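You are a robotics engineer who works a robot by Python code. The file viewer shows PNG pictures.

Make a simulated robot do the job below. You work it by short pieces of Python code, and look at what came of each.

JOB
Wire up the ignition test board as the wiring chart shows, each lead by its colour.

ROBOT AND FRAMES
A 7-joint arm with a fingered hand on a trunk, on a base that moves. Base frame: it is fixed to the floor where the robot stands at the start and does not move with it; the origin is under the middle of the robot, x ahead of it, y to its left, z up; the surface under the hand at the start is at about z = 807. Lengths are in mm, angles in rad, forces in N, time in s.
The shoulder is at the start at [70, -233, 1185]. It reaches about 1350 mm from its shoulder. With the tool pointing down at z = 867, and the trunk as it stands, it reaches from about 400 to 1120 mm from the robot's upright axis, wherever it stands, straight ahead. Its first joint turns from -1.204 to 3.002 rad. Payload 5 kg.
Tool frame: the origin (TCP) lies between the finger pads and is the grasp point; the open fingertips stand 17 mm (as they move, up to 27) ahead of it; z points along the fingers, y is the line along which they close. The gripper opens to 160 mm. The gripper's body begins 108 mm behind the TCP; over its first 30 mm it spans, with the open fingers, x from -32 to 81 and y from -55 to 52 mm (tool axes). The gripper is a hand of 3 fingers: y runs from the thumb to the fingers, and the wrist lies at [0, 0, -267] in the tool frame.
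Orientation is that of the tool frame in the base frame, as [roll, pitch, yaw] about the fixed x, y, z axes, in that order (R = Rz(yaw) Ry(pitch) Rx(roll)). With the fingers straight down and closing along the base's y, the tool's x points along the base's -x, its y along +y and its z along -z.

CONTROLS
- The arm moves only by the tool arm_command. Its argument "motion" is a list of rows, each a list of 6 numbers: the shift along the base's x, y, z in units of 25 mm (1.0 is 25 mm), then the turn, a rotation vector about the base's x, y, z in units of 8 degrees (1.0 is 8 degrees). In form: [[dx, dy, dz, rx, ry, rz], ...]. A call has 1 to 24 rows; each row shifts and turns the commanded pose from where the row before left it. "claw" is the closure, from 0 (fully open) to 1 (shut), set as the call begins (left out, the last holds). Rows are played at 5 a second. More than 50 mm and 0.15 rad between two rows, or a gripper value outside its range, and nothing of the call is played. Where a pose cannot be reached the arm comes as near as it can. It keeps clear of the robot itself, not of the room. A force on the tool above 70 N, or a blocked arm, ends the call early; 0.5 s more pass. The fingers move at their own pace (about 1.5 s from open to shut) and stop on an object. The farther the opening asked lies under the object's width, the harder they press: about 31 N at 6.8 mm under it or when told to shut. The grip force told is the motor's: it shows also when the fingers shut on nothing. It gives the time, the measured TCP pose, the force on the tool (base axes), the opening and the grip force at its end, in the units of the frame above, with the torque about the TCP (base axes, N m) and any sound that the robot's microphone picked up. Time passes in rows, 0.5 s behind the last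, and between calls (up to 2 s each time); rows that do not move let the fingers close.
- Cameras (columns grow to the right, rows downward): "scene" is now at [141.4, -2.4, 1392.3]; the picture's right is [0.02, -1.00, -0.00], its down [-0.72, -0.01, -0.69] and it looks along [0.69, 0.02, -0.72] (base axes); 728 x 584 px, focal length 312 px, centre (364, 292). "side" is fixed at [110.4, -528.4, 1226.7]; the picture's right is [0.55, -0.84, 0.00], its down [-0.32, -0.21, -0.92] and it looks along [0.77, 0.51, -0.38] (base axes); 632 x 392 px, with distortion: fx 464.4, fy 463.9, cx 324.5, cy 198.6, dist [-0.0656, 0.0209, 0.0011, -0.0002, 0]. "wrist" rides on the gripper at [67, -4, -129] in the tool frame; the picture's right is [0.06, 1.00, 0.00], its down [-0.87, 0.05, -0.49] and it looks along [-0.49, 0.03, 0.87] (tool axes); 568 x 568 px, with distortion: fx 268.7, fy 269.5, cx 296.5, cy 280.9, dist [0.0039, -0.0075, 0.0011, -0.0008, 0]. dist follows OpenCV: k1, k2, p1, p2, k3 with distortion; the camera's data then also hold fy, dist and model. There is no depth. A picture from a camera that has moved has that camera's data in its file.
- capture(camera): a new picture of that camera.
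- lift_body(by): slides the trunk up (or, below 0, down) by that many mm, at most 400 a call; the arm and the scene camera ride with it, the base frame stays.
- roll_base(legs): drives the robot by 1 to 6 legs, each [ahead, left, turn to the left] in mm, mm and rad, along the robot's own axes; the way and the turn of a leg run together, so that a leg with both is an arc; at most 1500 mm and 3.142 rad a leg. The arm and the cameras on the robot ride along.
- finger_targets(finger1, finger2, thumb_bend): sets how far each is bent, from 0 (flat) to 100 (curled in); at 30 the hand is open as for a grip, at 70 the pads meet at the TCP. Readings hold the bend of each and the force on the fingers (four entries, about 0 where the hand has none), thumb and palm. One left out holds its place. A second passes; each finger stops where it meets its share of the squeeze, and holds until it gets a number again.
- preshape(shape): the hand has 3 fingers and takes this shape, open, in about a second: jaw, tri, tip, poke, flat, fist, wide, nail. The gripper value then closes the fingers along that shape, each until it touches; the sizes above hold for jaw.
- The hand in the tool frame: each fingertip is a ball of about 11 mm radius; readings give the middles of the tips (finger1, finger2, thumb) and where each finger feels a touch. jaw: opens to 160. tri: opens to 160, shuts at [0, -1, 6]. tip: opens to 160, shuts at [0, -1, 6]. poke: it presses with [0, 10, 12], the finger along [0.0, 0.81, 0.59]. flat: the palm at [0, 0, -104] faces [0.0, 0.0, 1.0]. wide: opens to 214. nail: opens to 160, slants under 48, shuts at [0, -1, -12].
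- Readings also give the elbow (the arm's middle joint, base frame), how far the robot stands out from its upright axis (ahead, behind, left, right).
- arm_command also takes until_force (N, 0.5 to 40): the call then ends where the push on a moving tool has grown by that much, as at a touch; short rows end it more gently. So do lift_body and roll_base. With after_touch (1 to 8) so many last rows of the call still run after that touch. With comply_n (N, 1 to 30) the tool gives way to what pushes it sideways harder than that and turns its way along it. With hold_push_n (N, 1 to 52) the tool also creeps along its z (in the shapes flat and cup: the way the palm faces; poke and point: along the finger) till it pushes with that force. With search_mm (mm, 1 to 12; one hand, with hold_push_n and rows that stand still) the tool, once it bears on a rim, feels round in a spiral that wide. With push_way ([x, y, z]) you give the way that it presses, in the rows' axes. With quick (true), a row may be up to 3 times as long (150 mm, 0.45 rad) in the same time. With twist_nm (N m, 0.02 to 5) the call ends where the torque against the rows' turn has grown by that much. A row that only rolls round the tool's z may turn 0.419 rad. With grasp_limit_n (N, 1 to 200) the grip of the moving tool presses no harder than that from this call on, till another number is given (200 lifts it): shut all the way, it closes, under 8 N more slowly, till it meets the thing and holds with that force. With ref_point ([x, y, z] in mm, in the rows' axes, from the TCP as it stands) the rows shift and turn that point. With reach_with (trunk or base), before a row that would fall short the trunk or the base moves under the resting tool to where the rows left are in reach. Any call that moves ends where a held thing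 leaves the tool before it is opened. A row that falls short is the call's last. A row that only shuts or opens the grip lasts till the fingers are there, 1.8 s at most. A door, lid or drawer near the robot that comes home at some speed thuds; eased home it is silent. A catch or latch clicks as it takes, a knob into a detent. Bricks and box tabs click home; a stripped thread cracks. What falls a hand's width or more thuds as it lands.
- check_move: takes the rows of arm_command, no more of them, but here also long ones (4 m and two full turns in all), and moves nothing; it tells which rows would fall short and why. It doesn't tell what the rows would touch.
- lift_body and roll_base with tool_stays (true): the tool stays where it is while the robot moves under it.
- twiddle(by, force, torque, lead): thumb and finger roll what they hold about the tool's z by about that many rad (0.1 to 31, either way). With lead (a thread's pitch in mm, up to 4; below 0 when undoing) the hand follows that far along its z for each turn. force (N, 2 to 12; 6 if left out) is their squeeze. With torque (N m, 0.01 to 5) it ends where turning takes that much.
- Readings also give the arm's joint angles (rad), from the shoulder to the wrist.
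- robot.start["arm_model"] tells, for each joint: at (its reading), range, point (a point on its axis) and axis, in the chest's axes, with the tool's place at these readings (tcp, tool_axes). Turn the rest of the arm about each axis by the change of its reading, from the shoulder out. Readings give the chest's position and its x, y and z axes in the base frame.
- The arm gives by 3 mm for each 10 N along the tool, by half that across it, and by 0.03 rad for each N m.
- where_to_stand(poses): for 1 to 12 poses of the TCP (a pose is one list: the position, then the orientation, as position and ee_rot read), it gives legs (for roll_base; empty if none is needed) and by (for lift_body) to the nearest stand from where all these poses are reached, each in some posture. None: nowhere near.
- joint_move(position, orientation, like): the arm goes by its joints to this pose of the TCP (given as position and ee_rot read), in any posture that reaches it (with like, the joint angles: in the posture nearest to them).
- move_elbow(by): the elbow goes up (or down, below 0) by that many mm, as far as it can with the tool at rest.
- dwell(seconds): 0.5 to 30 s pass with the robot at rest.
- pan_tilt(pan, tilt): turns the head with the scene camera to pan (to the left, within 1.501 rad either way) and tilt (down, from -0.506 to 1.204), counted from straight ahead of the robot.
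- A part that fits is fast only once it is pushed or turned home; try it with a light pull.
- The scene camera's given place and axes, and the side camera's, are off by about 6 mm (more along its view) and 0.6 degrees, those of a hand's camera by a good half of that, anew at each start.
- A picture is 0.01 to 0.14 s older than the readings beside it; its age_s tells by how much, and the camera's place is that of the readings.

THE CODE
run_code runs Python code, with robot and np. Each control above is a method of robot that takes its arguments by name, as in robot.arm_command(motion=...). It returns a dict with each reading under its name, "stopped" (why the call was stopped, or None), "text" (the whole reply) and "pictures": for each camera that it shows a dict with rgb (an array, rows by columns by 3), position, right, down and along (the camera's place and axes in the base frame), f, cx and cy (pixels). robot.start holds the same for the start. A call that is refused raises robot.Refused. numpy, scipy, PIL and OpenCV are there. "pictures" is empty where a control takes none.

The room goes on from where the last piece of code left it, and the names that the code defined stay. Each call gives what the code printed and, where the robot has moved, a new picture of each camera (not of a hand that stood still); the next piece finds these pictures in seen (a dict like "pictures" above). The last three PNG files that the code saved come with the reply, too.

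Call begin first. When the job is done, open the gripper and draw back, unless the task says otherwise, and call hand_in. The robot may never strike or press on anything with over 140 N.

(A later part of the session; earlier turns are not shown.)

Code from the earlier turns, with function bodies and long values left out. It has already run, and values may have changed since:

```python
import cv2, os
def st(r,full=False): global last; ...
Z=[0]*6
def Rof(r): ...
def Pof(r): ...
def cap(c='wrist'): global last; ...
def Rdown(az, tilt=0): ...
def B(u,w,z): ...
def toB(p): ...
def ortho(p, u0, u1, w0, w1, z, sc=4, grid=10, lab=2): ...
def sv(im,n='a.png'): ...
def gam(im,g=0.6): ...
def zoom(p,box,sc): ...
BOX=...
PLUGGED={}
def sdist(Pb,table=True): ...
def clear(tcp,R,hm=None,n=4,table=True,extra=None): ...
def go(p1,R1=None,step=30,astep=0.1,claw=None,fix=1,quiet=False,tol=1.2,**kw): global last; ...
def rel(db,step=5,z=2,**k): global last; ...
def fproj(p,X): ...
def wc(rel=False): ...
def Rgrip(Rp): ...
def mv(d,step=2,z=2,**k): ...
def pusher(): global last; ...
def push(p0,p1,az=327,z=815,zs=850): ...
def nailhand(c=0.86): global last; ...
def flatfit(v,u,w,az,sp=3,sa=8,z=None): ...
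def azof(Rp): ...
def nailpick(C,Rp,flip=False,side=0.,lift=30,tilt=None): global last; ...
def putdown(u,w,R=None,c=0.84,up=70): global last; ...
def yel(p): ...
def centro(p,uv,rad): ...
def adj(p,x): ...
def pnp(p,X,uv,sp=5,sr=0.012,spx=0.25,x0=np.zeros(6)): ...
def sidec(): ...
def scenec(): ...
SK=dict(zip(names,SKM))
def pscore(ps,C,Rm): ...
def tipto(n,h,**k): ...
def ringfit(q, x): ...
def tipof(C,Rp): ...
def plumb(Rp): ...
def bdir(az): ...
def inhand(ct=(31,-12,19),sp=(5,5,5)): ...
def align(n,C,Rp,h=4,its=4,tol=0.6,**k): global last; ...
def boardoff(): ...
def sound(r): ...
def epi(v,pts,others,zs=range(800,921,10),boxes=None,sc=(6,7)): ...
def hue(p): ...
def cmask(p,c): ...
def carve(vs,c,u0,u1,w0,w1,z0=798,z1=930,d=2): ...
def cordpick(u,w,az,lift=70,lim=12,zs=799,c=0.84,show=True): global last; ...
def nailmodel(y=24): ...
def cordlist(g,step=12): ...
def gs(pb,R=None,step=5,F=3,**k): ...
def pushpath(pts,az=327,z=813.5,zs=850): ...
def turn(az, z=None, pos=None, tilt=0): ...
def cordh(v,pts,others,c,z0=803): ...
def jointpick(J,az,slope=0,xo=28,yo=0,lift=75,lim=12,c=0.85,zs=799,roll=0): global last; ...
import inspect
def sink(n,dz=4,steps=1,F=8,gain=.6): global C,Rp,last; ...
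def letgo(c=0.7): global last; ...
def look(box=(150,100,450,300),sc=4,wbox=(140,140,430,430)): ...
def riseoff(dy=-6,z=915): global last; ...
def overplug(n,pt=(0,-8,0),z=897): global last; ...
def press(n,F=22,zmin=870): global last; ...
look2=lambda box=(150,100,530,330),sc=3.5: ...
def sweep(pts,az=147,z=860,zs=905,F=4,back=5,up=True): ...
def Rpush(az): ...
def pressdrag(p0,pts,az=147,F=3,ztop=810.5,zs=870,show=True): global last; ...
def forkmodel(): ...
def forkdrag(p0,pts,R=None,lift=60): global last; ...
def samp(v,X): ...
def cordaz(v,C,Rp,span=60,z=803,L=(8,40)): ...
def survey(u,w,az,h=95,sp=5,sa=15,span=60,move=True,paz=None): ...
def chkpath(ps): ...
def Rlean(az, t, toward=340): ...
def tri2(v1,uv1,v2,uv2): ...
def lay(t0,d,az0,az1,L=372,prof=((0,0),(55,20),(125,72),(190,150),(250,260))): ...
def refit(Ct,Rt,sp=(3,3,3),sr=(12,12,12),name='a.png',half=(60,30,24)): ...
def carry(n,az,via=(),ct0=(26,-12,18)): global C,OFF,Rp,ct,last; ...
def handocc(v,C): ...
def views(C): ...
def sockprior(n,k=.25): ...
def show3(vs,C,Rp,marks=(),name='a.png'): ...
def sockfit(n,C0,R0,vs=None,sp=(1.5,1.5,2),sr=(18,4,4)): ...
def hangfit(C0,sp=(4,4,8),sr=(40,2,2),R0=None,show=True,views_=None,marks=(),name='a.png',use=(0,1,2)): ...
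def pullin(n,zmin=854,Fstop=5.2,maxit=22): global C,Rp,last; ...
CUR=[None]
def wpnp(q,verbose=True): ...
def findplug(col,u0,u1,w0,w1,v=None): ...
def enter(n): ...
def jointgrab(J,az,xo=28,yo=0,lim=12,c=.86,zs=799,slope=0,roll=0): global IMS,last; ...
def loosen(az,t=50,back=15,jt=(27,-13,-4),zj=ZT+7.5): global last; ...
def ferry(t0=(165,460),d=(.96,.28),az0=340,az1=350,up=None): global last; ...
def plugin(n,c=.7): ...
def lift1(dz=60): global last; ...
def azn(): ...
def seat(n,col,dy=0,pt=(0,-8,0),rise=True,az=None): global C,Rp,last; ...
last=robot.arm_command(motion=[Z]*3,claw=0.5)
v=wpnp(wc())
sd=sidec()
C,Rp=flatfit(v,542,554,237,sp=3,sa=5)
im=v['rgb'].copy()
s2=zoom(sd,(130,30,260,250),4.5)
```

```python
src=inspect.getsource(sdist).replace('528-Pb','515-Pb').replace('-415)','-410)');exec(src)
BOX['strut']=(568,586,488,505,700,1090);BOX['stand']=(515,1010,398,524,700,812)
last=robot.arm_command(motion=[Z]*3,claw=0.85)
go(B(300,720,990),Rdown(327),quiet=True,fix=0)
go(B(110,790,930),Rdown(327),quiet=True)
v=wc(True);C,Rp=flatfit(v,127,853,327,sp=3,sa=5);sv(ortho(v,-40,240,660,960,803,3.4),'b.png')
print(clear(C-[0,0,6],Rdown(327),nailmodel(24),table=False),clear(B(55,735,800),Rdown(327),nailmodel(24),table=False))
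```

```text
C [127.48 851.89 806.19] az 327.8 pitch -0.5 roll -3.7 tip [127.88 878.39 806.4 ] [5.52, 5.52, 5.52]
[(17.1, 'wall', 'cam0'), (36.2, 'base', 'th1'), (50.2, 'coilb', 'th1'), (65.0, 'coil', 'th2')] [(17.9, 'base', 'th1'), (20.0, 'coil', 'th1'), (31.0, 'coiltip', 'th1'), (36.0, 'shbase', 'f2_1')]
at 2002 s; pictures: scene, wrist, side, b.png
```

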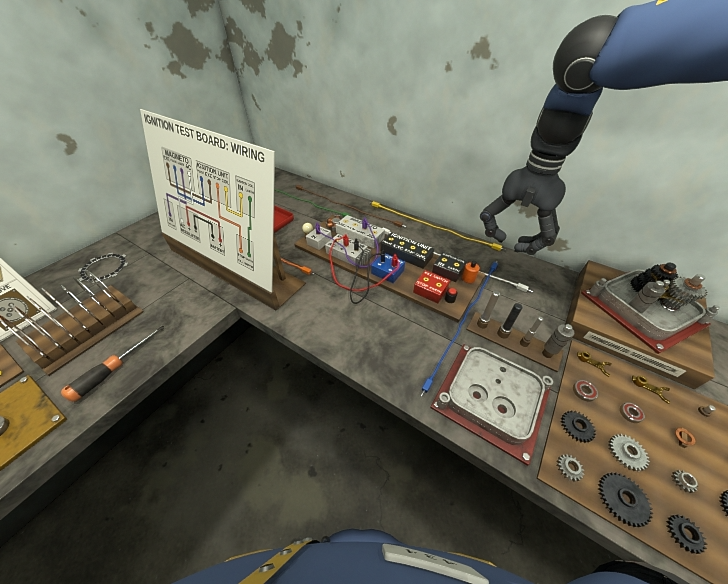

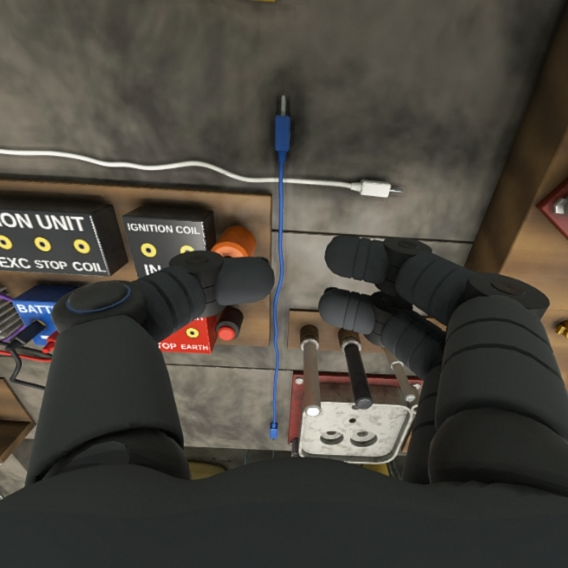

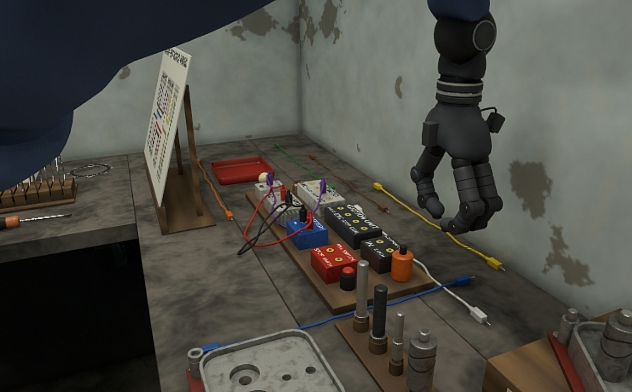

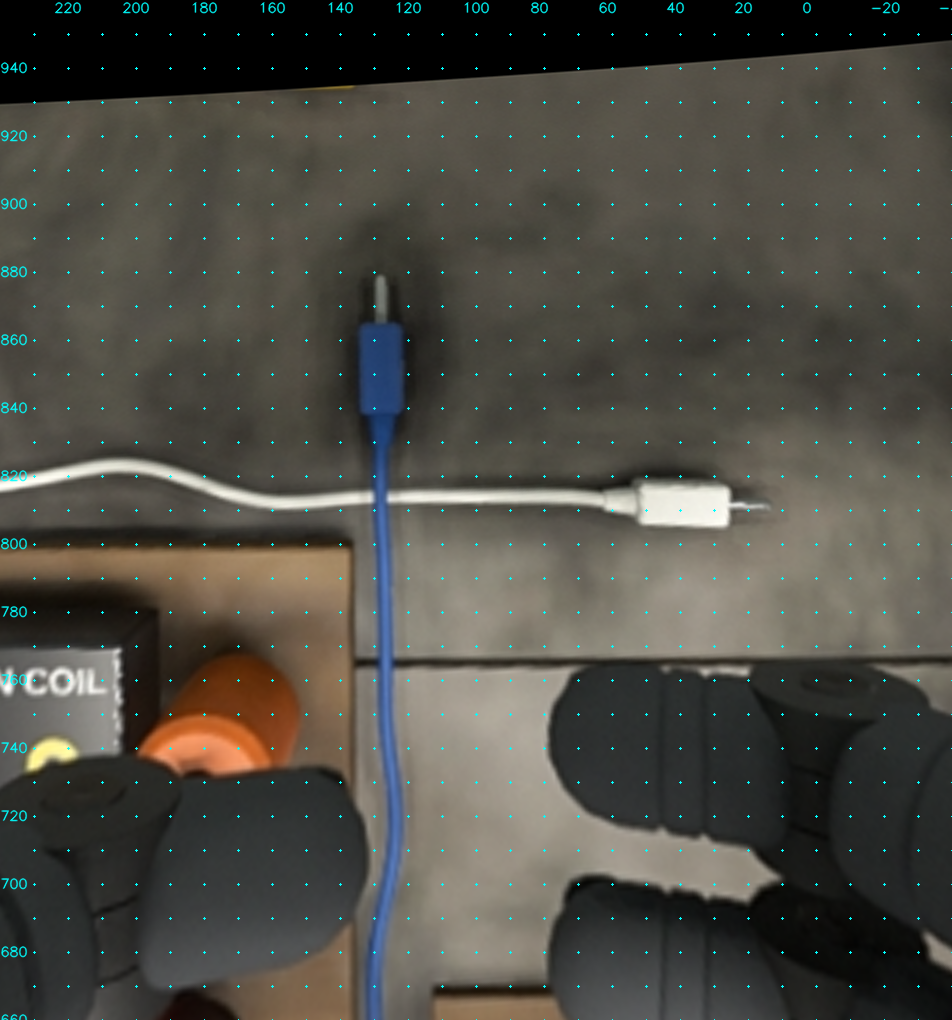

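```python
nailpick(C,Rp,lift=35)
if not last['stopped']:
    print(clear(B(50,740,800),Rdown(295),nailmodel(24),table=False))
    gs((85,820,850),Rdown(315),step=4,F=3);gs((50,745,845),Rdown(295),step=4,F=3)
    putdown(50,740,up=110)
    v=wc(True);sv(ortho(v,-40,240,620,900,803,3.4),'b.png')
```

```text
C [127.71 852.11 806.1 ] az 327.7 pitch 0.3 roll -3.4 tip [128.06 878.61 805.95] [5.23, 5.22]
t 2010.5 pos [783.2, -356.9, 798.6] rot [3.14, 0.0, -0.569] F [1.0, 0.4, 0.7] T [0.01, -0.01, 0.03] w 23.1 gf 0.1 stop stopped in row 18: the force on the tool changed by as much as was asked; the commanded pose now lies on the row's line, as far along as the tool got
t 2016.1 pos [782.7, -356.6, 832.4] rot [3.14, 0.0, -0.569] F [-0.3, 0.4, 0.6] T [-0.04, 0.02, -0.04] w 7.0 gf 5.8 stop None
[2.7, 2.6, 0.1, 0.1, 5.4, 0.0] [[15.5, 13.3, -10.2], [-14.6, 14.3, -12.3], [-0.2, -16.7, -13.4]]
[(16.9, 'shbase', 'f2_1'), (29.8, 'base', 'th1'), (31.3, 'sh3', 'f2_1'), (32.4, 'coil', 'th1')]
t 2031.4 pos [647.6, -361.1, 798.6] rot [-3.141, 0.002, -1.134] F [0.0, -0.1, -0.2] T [-0.01, 0.04, -0.01] w 7.0 gf 6.9 stop stopped in row 12: the force on the tool changed by as much as was asked; the commanded pose now lies on the row's line, as far along as the tool got
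at 2038 s; pictures: scene, wrist, side, a.png, b.png
```

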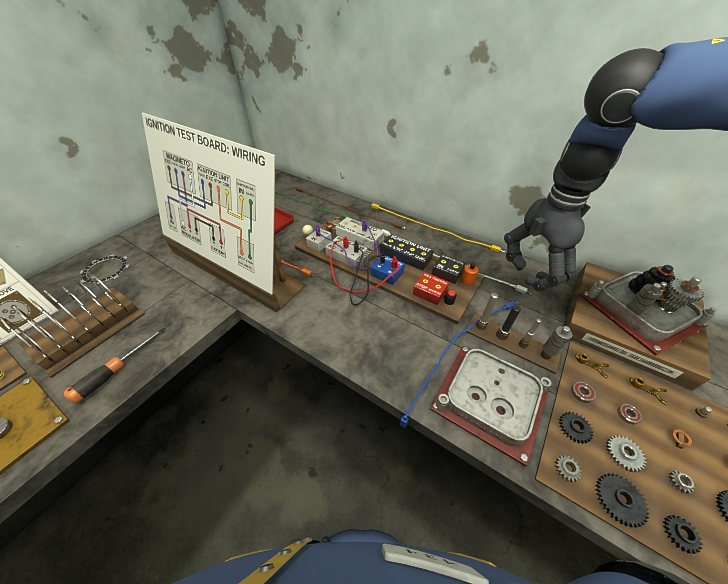

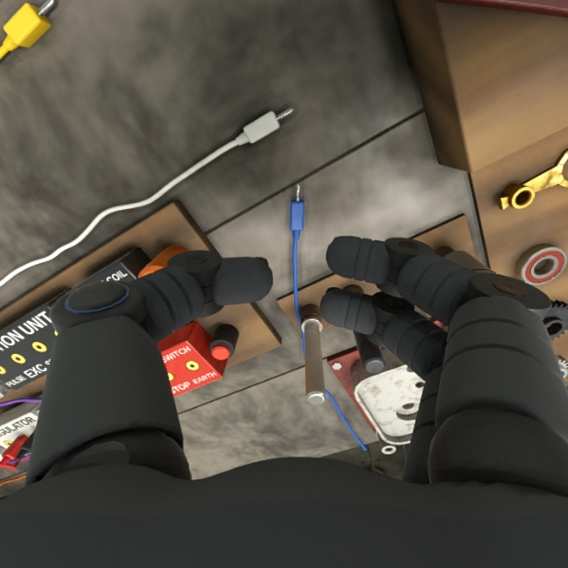

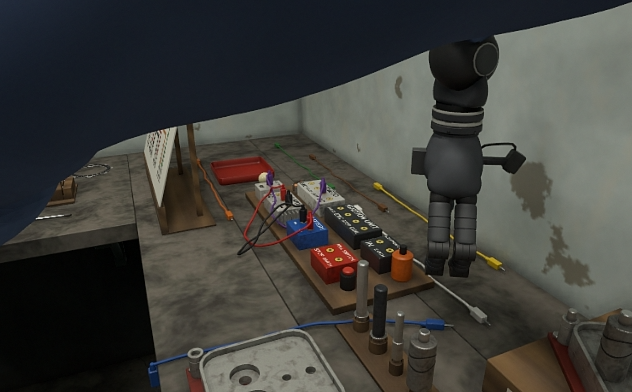

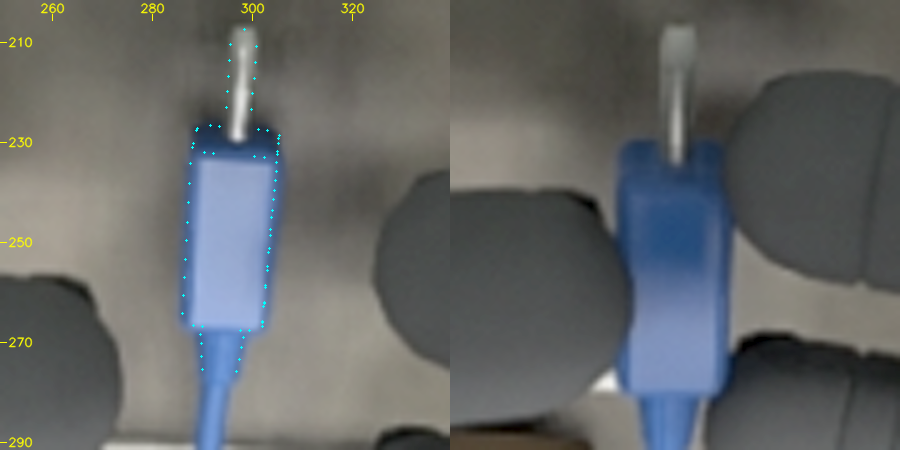

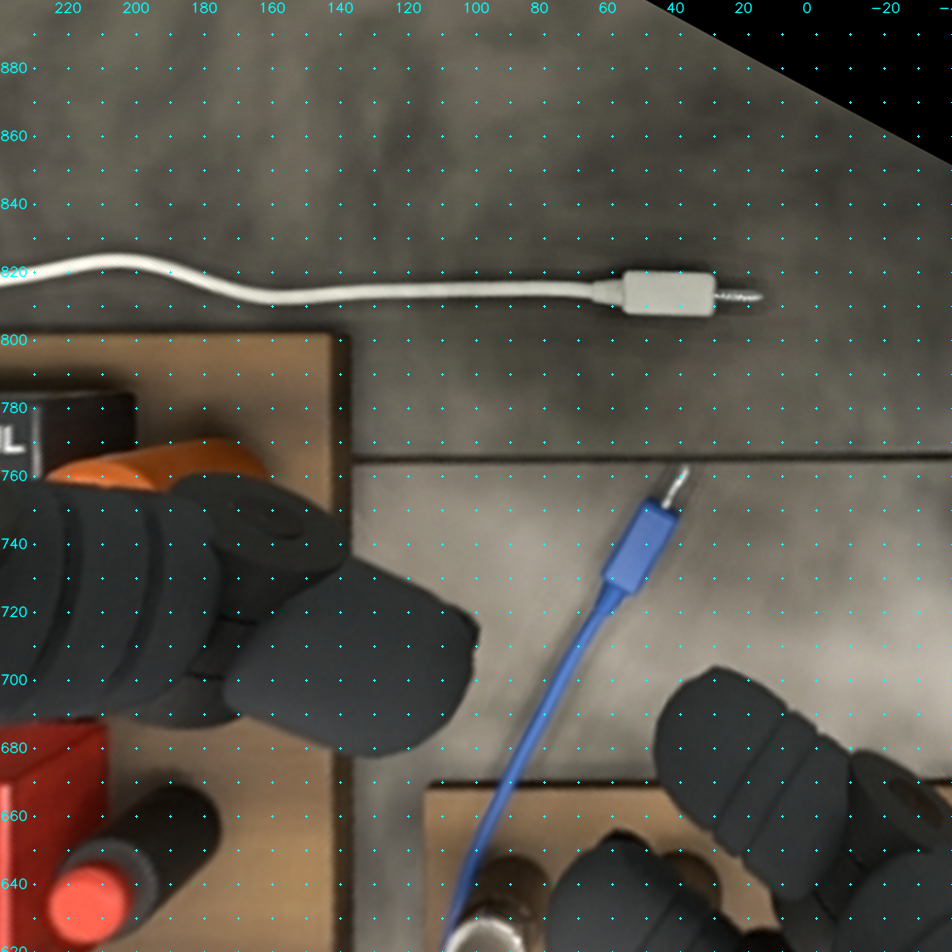

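```python
last=robot.arm_command(motion=[Z]*2,claw=.86)
go(B(90,790,930),Rdown(270),quiet=True,fix=0)
J,a=survey(41,813,236,sp=3,sa=5,h=115)
print(clear(B(91,814,799),Rdown(237),nailmodel(24),table=False))
z=jointgrab(J,237)
print(z)
if z<800.5: lift1(25)
```

```text
C [ 41.71 813.93 806.43] az 235.8 pitch -1.7 roll 3.6 tip [ 15.23 813.38 807.21] [8.65, 8.59, 8.59]
J [ 64.2  814.4  805.76] cord az 235.1 score 260
[(18.9, 'base', 'f2_1'), (31.0, 'coil', 'f2_2'), (42.0, 'coiltip', 'f2_2'), (63.0, 'sample', 'cam0')]
[(17.8, 'base', 'f2_0'), (29.8, 'coil', 'f2_2'), (40.8, 'coiltip', 'f2_2')]
t 2053.1 pos [733.0, -366.6, 799.5] rot [3.141, -0.002, -2.143] F [1.0, 0.6, 0.0] T [-0.01, -0.04, 0.04] w 22.2 gf 0.0 stop stopped in row 14: the force on the tool changed by as much as was asked; the commanded pose now lies on the row's line, as far along as the tool got
[0.7, 0.0, 0.0, 0.0, 1.9, 0.1] [[14.5, 3.5, -12.9], [-14.9, 4.2, -11.4], [0.0, -11.4, -13.6]]
799.5
t 2059.0 pos [731.8, -365.5, 822.5] rot [3.141, -0.002, -2.143] F [-0.8, 0.0, 0.1] T [0.05, 0.0, 0.0] w 0.0 gf 20.0 stop None
at 2059 s; pictures: scene, wrist, side, a.png, b.png
```

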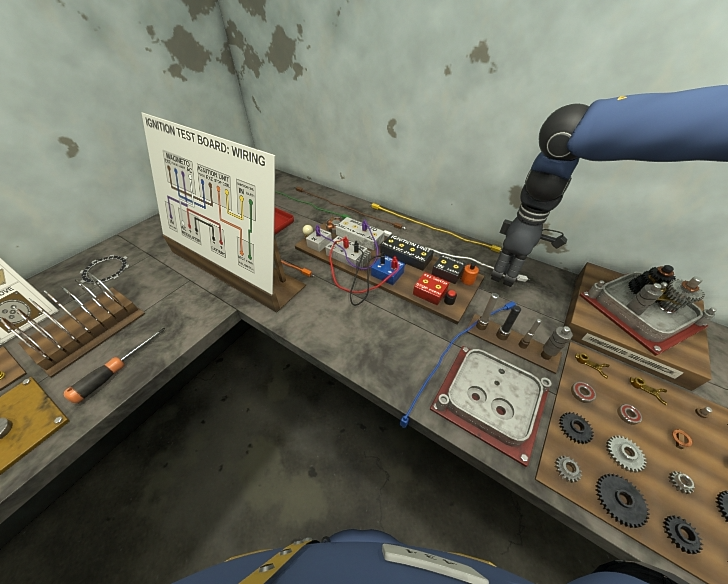

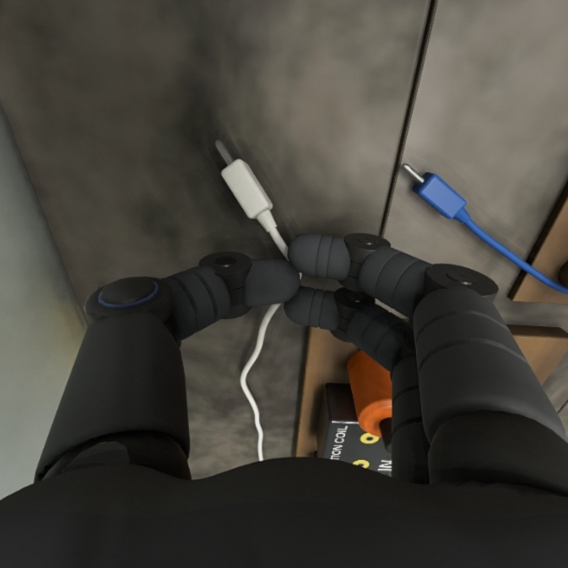

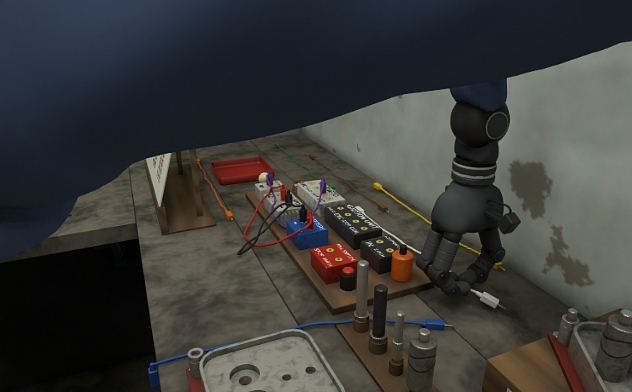

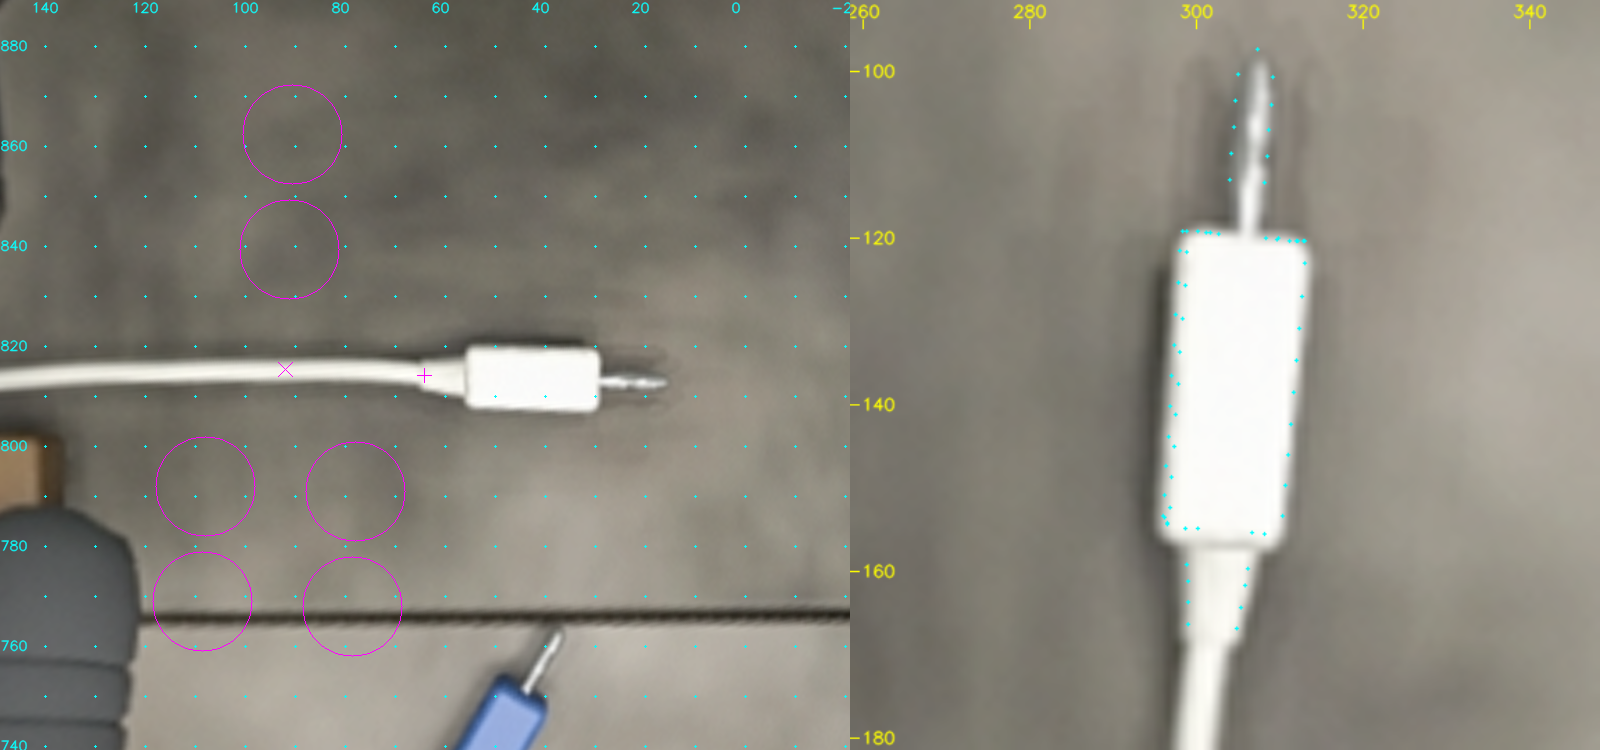

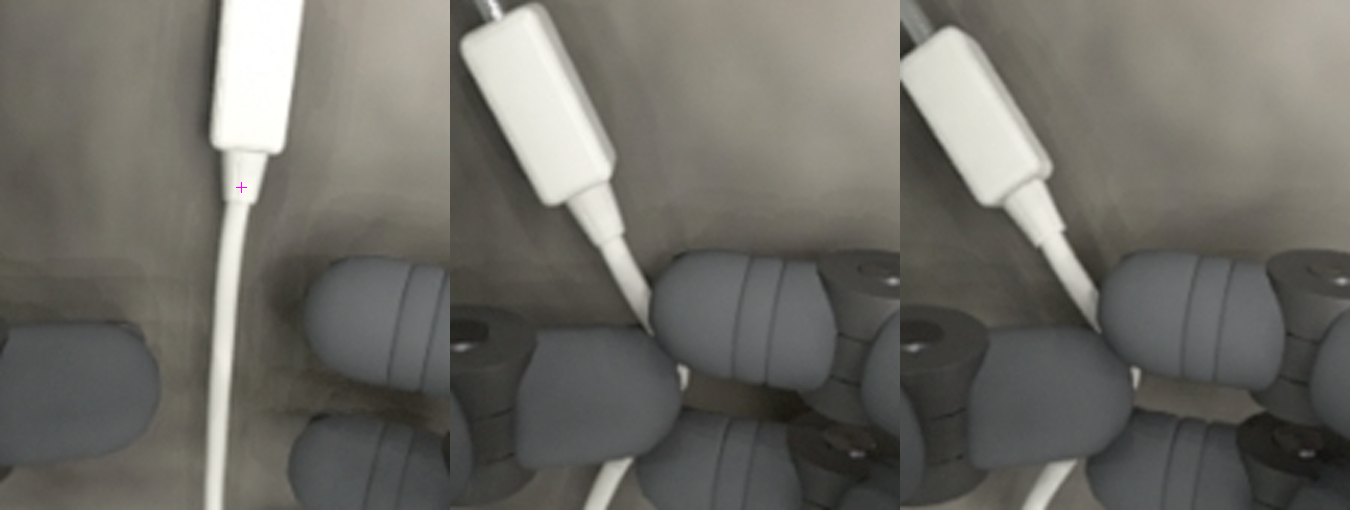

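```python
ok=gs((120,860,900),Rdown(237)) and gs((258,872,900),Rdown(237)) and gs((258,872,812),Rdown(237),step=4)
st(last);IMS.append(gam(zoom(cap(),(222,150,372,320),3),.7))
if ok:
    gs((258,872,800.5),Rdown(237),step=2,F=2)
    loosen(237,back=5)
```

```text
t 2076.0 pos [872.2, -257.9, 811.4] rot [-3.138, 0.001, -2.151] F [0.1, 0.2, -0.6] T [0.0, 0.0, -0.01] w 0.0 gf 20.1 stop None
[(10.5, 'table', 'f1_0'), (14.7, 'wall', 'th1'), (18.5, 'base', 'f1_1')]
[1, 2, 3, 4, 5] every row is in reach

t 2087.4 pos [870.0, -261.1, 823.7] rot [-3.135, 0.87, -2.144] F [0.7, 0.4, -0.3] T [-0.03, -0.01, -0.01] w 0.0 gf 20.3 stop None
at 2096 s; pictures: scene, wrist, side, b.png
```

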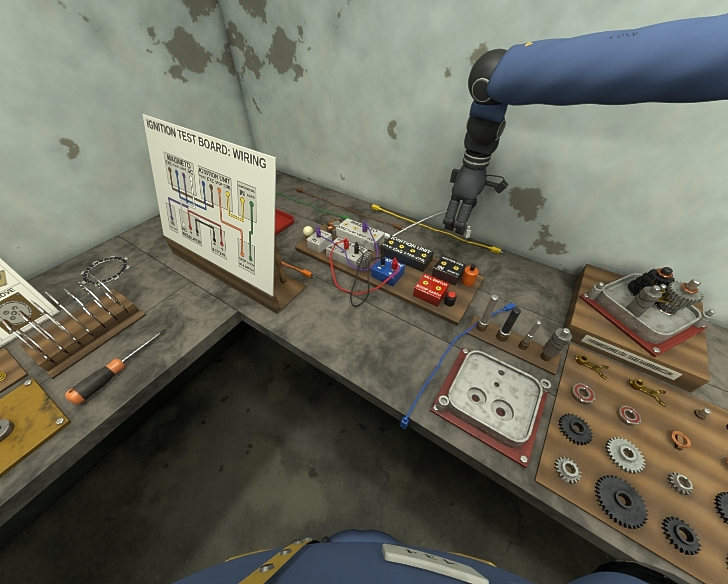

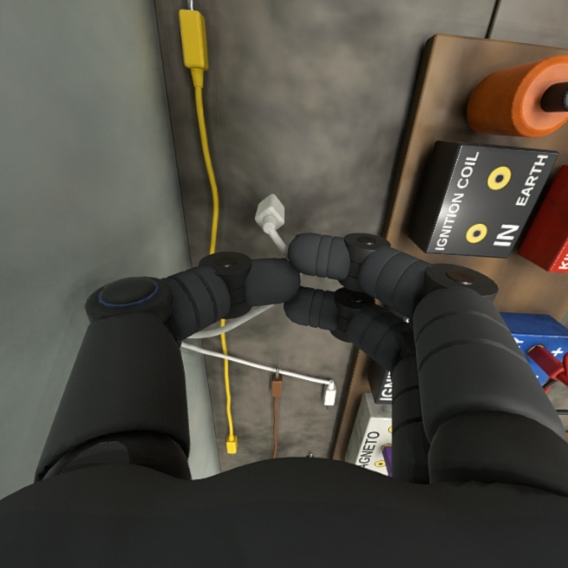

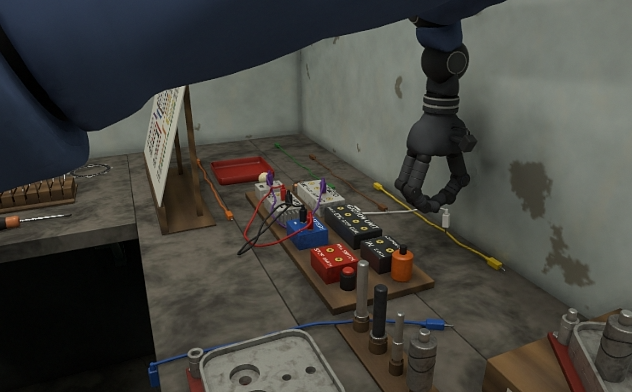

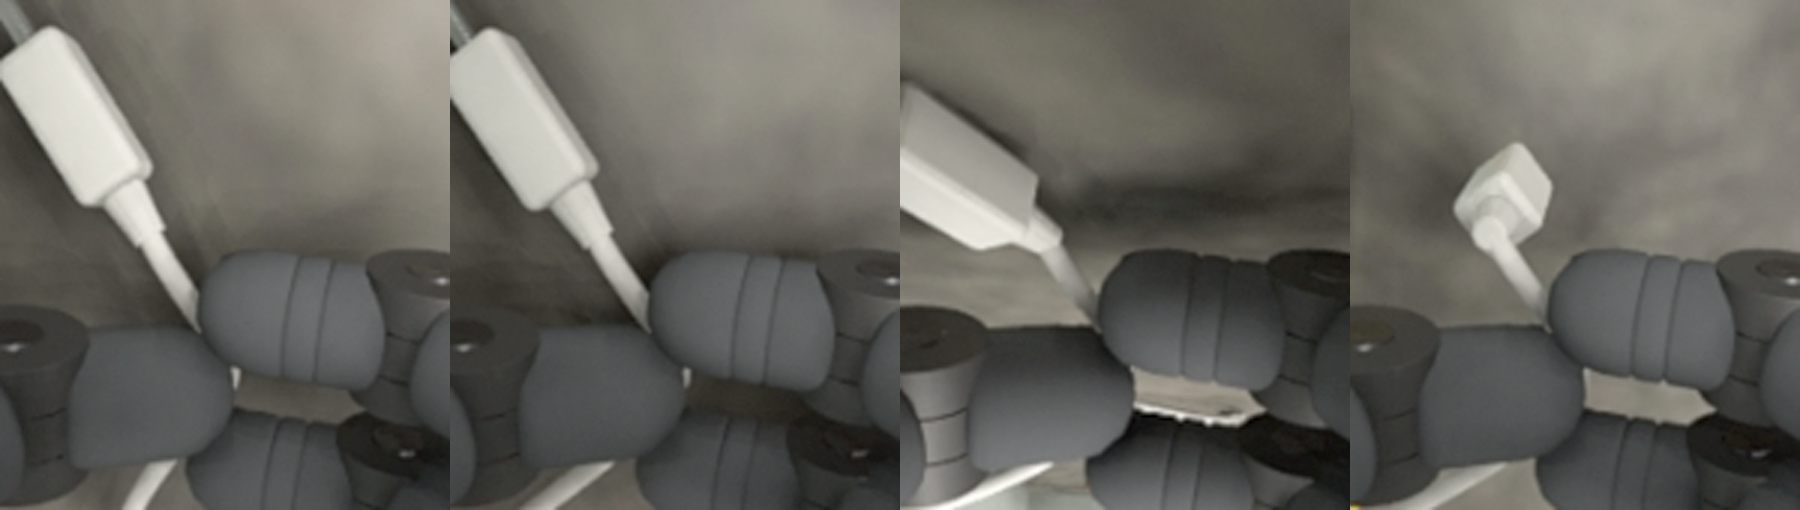

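```python
ferry(t0=(240,445),d=(.85,.53),az0=335,az1=320,up=[((290,850,1080),Rdown(237,7)),((350,840,1200),Rdown(237,15)),((320,830,1290),Rdown(237,18))])
sv(ortho(scenec(),100,560,360,700,803,2.4),'a.png')
```

```text
[2, 4, 5, 7, 9, 11, 12] every row is in reach
at 2170 s; pictures: scene, wrist, side, b.png, a.png
```

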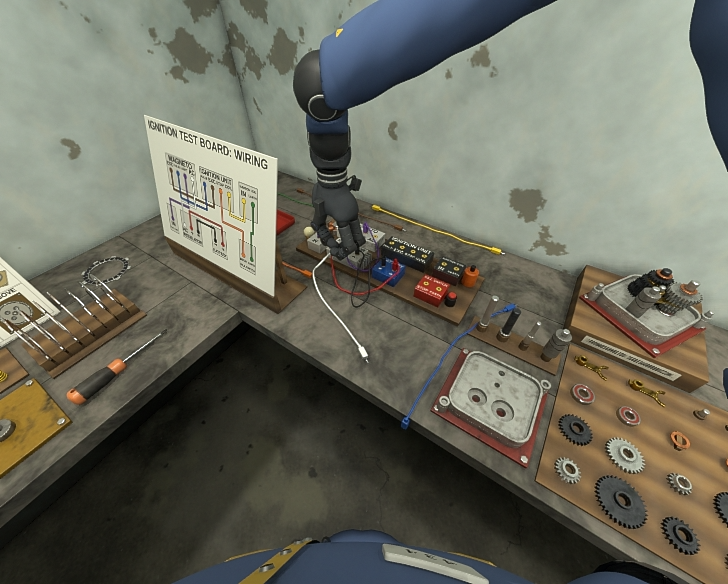

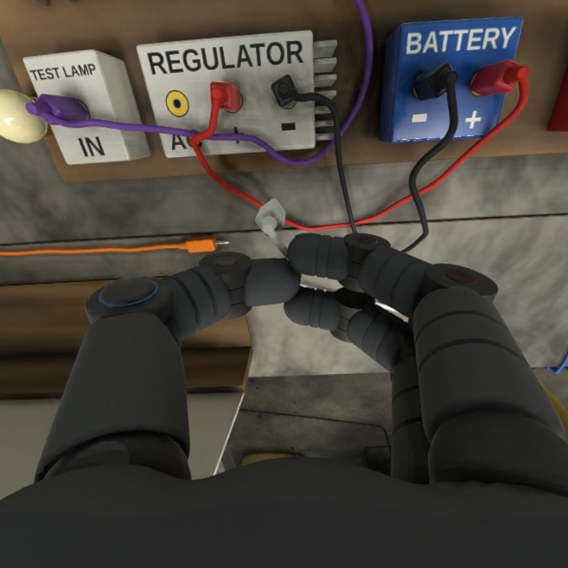

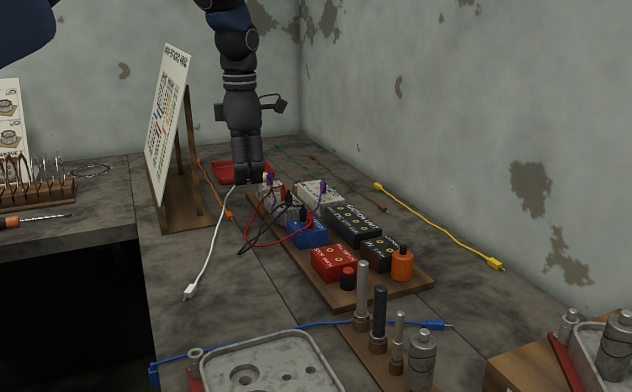

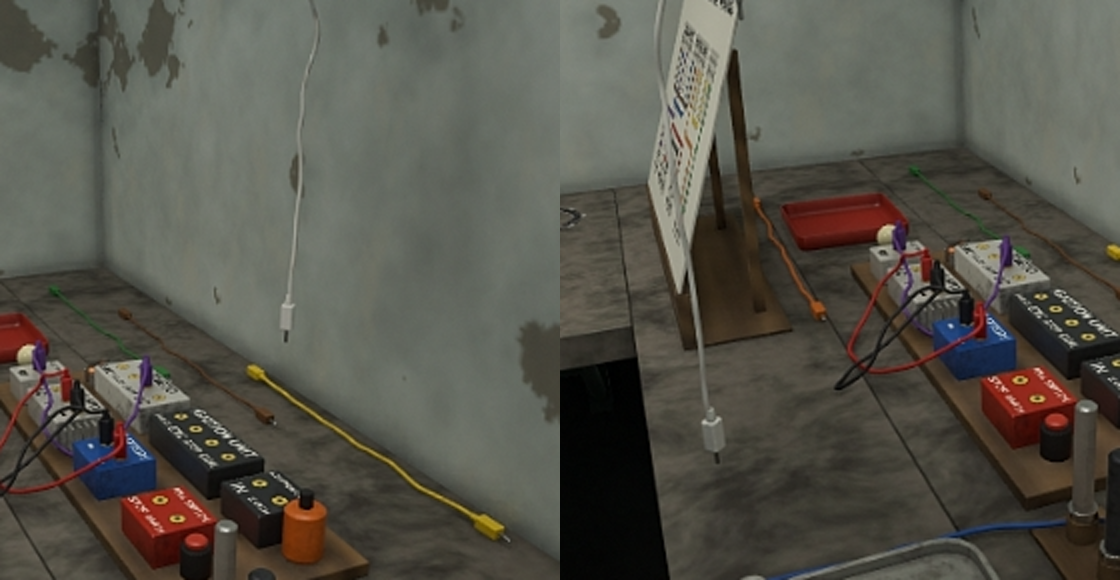

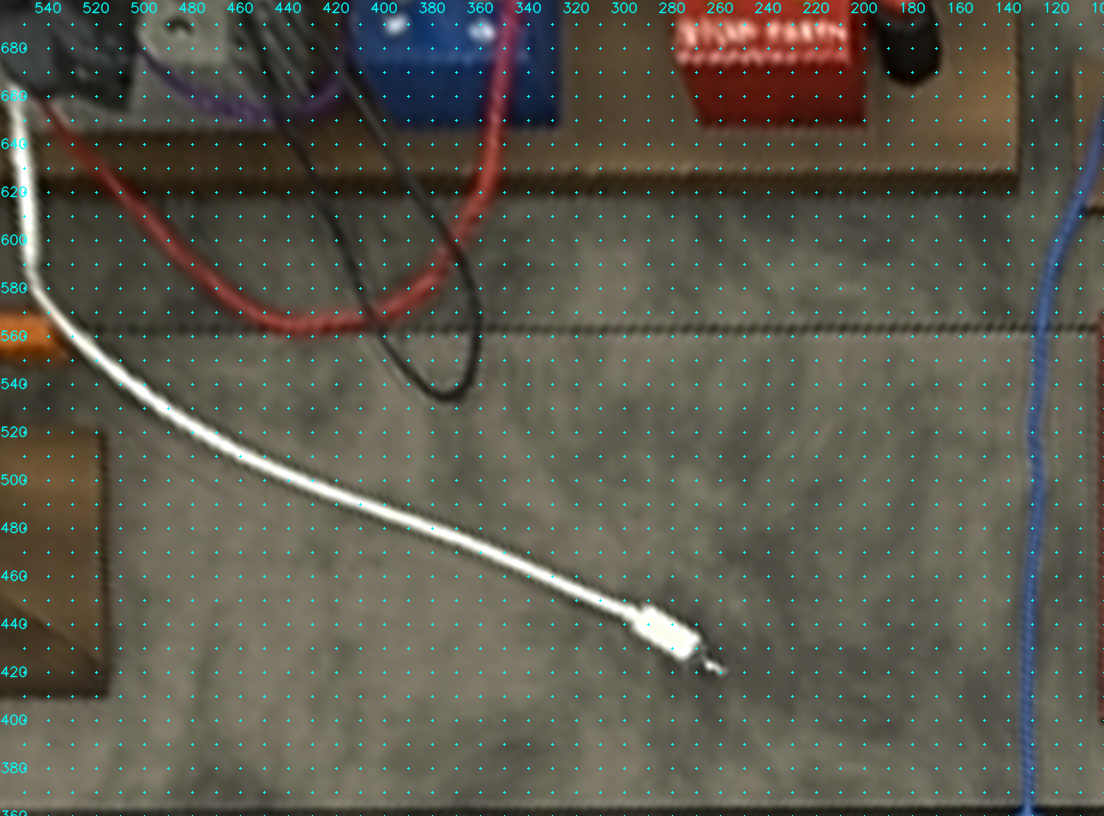

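```python
def azscan(n,azs):
    for az in azs:
        R=Rdown(az);p=SK[n]-R@np.array([18,-11,0.]);p[2]=859
        a=[c for c in clear(p,R,nailmodel(8),table=False,n=9) if c[1].startswith(('plug','coil','lamp','wall','chart','button')) and c[1] not in('coilb','lampb')][:2]
        b=[c for c in clear(p,R,nailmodel(36),table=False,n=9) if c[1].startswith(('plug','coil','lamp','wall','chart','button')) and c[1] not in('coilb','lampb')][:1]
        print(az,a,b)
azscan('rAC',(250,265,275,285,295))
CUR[0]='rAC'
if carry('rAC',275,via=[((490,610,950),300)],ct0=(25,-14,16)):
    C,Rp=align('rAC',C,Rp,h=5)
look2((200,140,420,290),5)
```

```text
250 [(19.9, 'plug_r+', 'f1_0'), (25.0, 'plug_lIN', 'th0')] [(27.0, 'plug_lIN', 'th0')]
265 [(15.2, 'plug_r+', 'f1_0'), (18.0, 'plug_lIN', 'th1')] [(19.6, 'plug_lIN', 'th0')]
275 [(11.7, 'plug_r+', 'f1_0'), (12.0, 'plug_lIN', 'th1')] [(12.9, 'plug_lIN', 'th0')]
285 [(6.9, 'plug_lIN', 'th1'), (7.4, 'plug_r+', 'f1_0')] [(4.6, 'plug_lIN', 'th1')]
295 [(2.4, 'plug_r+', 'f1_0'), (3.4, 'plug_lIN', 'th1')] [(-4.1, 'plug_lIN', 'th1')]
no rings
C [464.09 605.63 897.22] axis [-0.01  0.06 -1.  ] [2.78, 2.78] tool [ 25.6 -14.8  15.2]
in tool [ 25.57 -14.83  15.16]
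[(8.8, 'reg', 'f1_0'), (11.4, 'plug_lIN', 'th1'), (12.3, 'lampb', 'th0')] [(10.1, 'plug_lIN', 'th1'), (13.7, 'lampb', 'th0')]
C [522.88 665.75 892.12] axis [-0.01  0.01 -1.  ] [3.63, 3.63] tool [ 27.1 -16.3  11.2]
in tool [ 27.13 -16.32  11.17]
C [522.52 664.79 879.66] axis [-0.01 -0.01 -1.  ] [3.75, 3.73] tool [ 26.2 -15.7  11.6]
  err [0.49 0.84 5.65]
C [521.58 664.02 879.95] axis [-0.02 -0.   -1.  ] [3.75, 3.75] tool [ 27.2 -17.3  11.1]
  err [-0.44  0.07  5.94]
at 2190 s; pictures: scene, wrist, side, a.png, b.png
```

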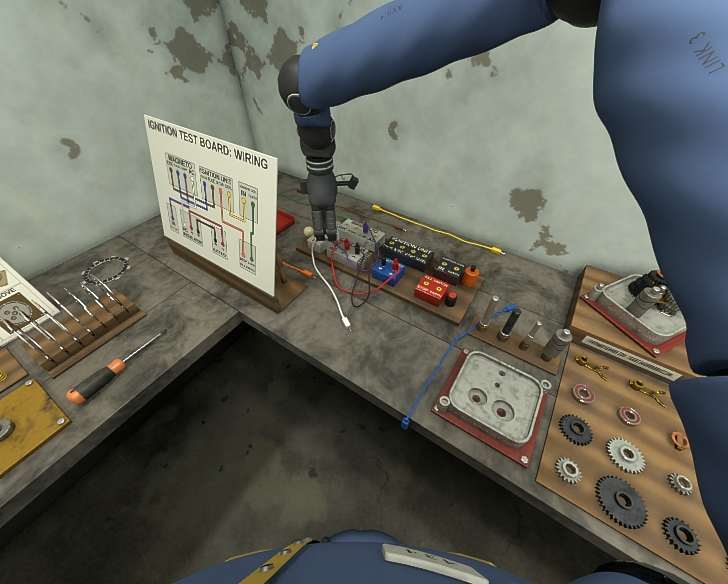

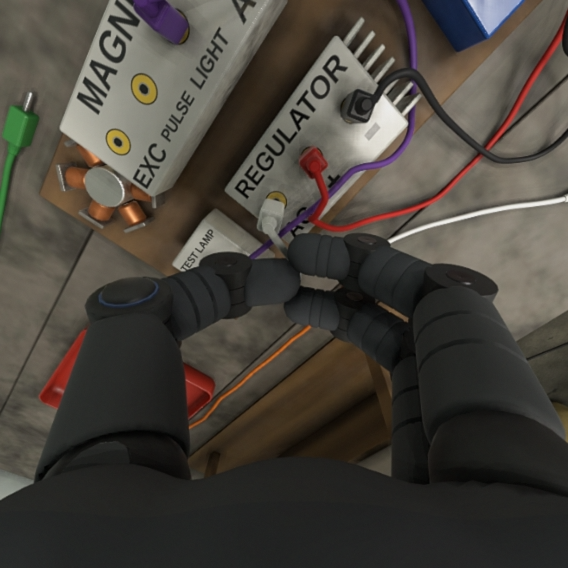

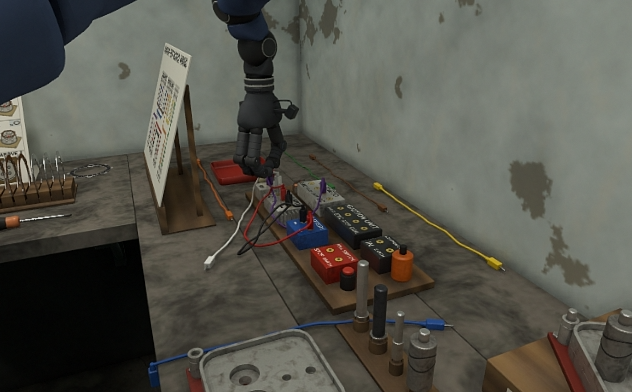

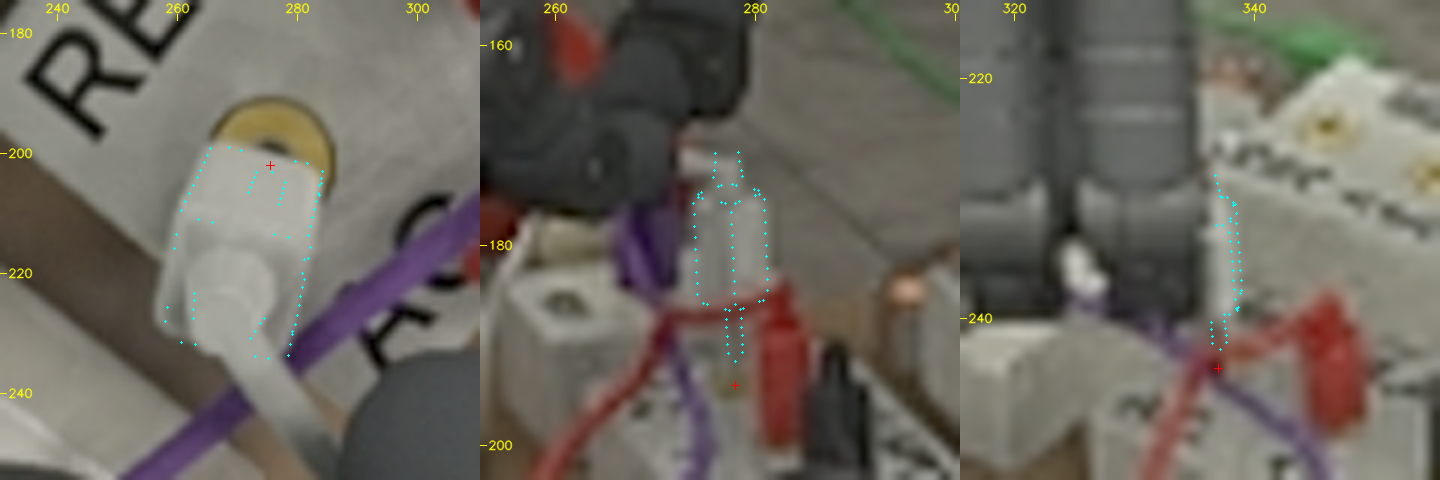

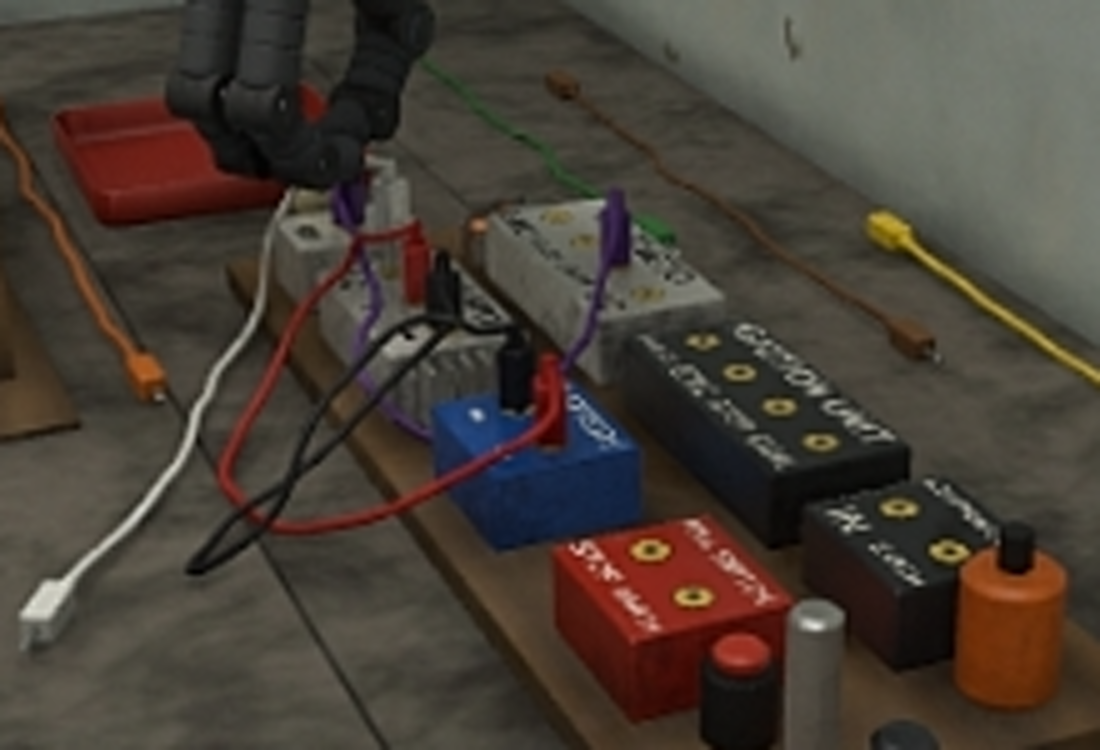

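```python
print(plugin('rAC'))
```

```text
TCP [531.87 634.97 887.4 ] F [-0.22  0.03  0.  ] None
C [521.91 664.09 873.69] axis [-0.02  0.07 -1.  ] [3.69, 3.66] tool [ 25.7 -17.   13.6]
   top err [ 0.35 -1.42] tip err [-0.65  1.97 -0.25]
TCP [531.87 634.25 883.8 ] F [ 0.17 -0.11  0.7 ] None
C [521.13 663.95 872.95] axis [-0.03 -0.01 -1.  ] [3.64, 3.64] tool [ 26.7 -17.   10.7]
   top err [-0.21  0.12] tip err [-1.71 -0.16 -1.04]
TCP [531.65 637.02 878.9 ] F [-0.26  0.52  1.  ] None
C [521.33 664.52 872.48] axis [-0.03 -0.02 -1.  ] [3.95, 3.95] tool [ 25.  -15.5   6.3]
   top err [0.05 1.12] tip err [-1.56 -0.09 -1.51]
entered True
z 876.2 F [-0.2  0.   0.7] top [-1.9 -1.5] tip [-0.2 -0.2 -1.2] 3.82 
z 872.9 F [-0.  -0.2  0.9] top [-0.9 -2.3] tip [-0.2 -0.2 -1.8] 3.78 
z 868.6 F [-0.1 -0.1  1.1] top [ 0.1 -2.4] tip [-0.5  0.1 -0.9] 3.36 
z 867.3 F [-0.3 -0.2  2.1] top [-2.7 -0. ] tip [-0.4  0.1  2.6] 2.98 
z 865.7 F [ 0.2 -0.1  3. ] top [-2.4  0.2] tip [-0.6  0.1  3.6] 3.06 
z 863.2 F [-0.1 -0.7  5.2] top [-0.9  0.9] tip [-0.4  0.   7.1] 3.56 
False
at 2200 s; pictures: scene, wrist, side, a.png
```

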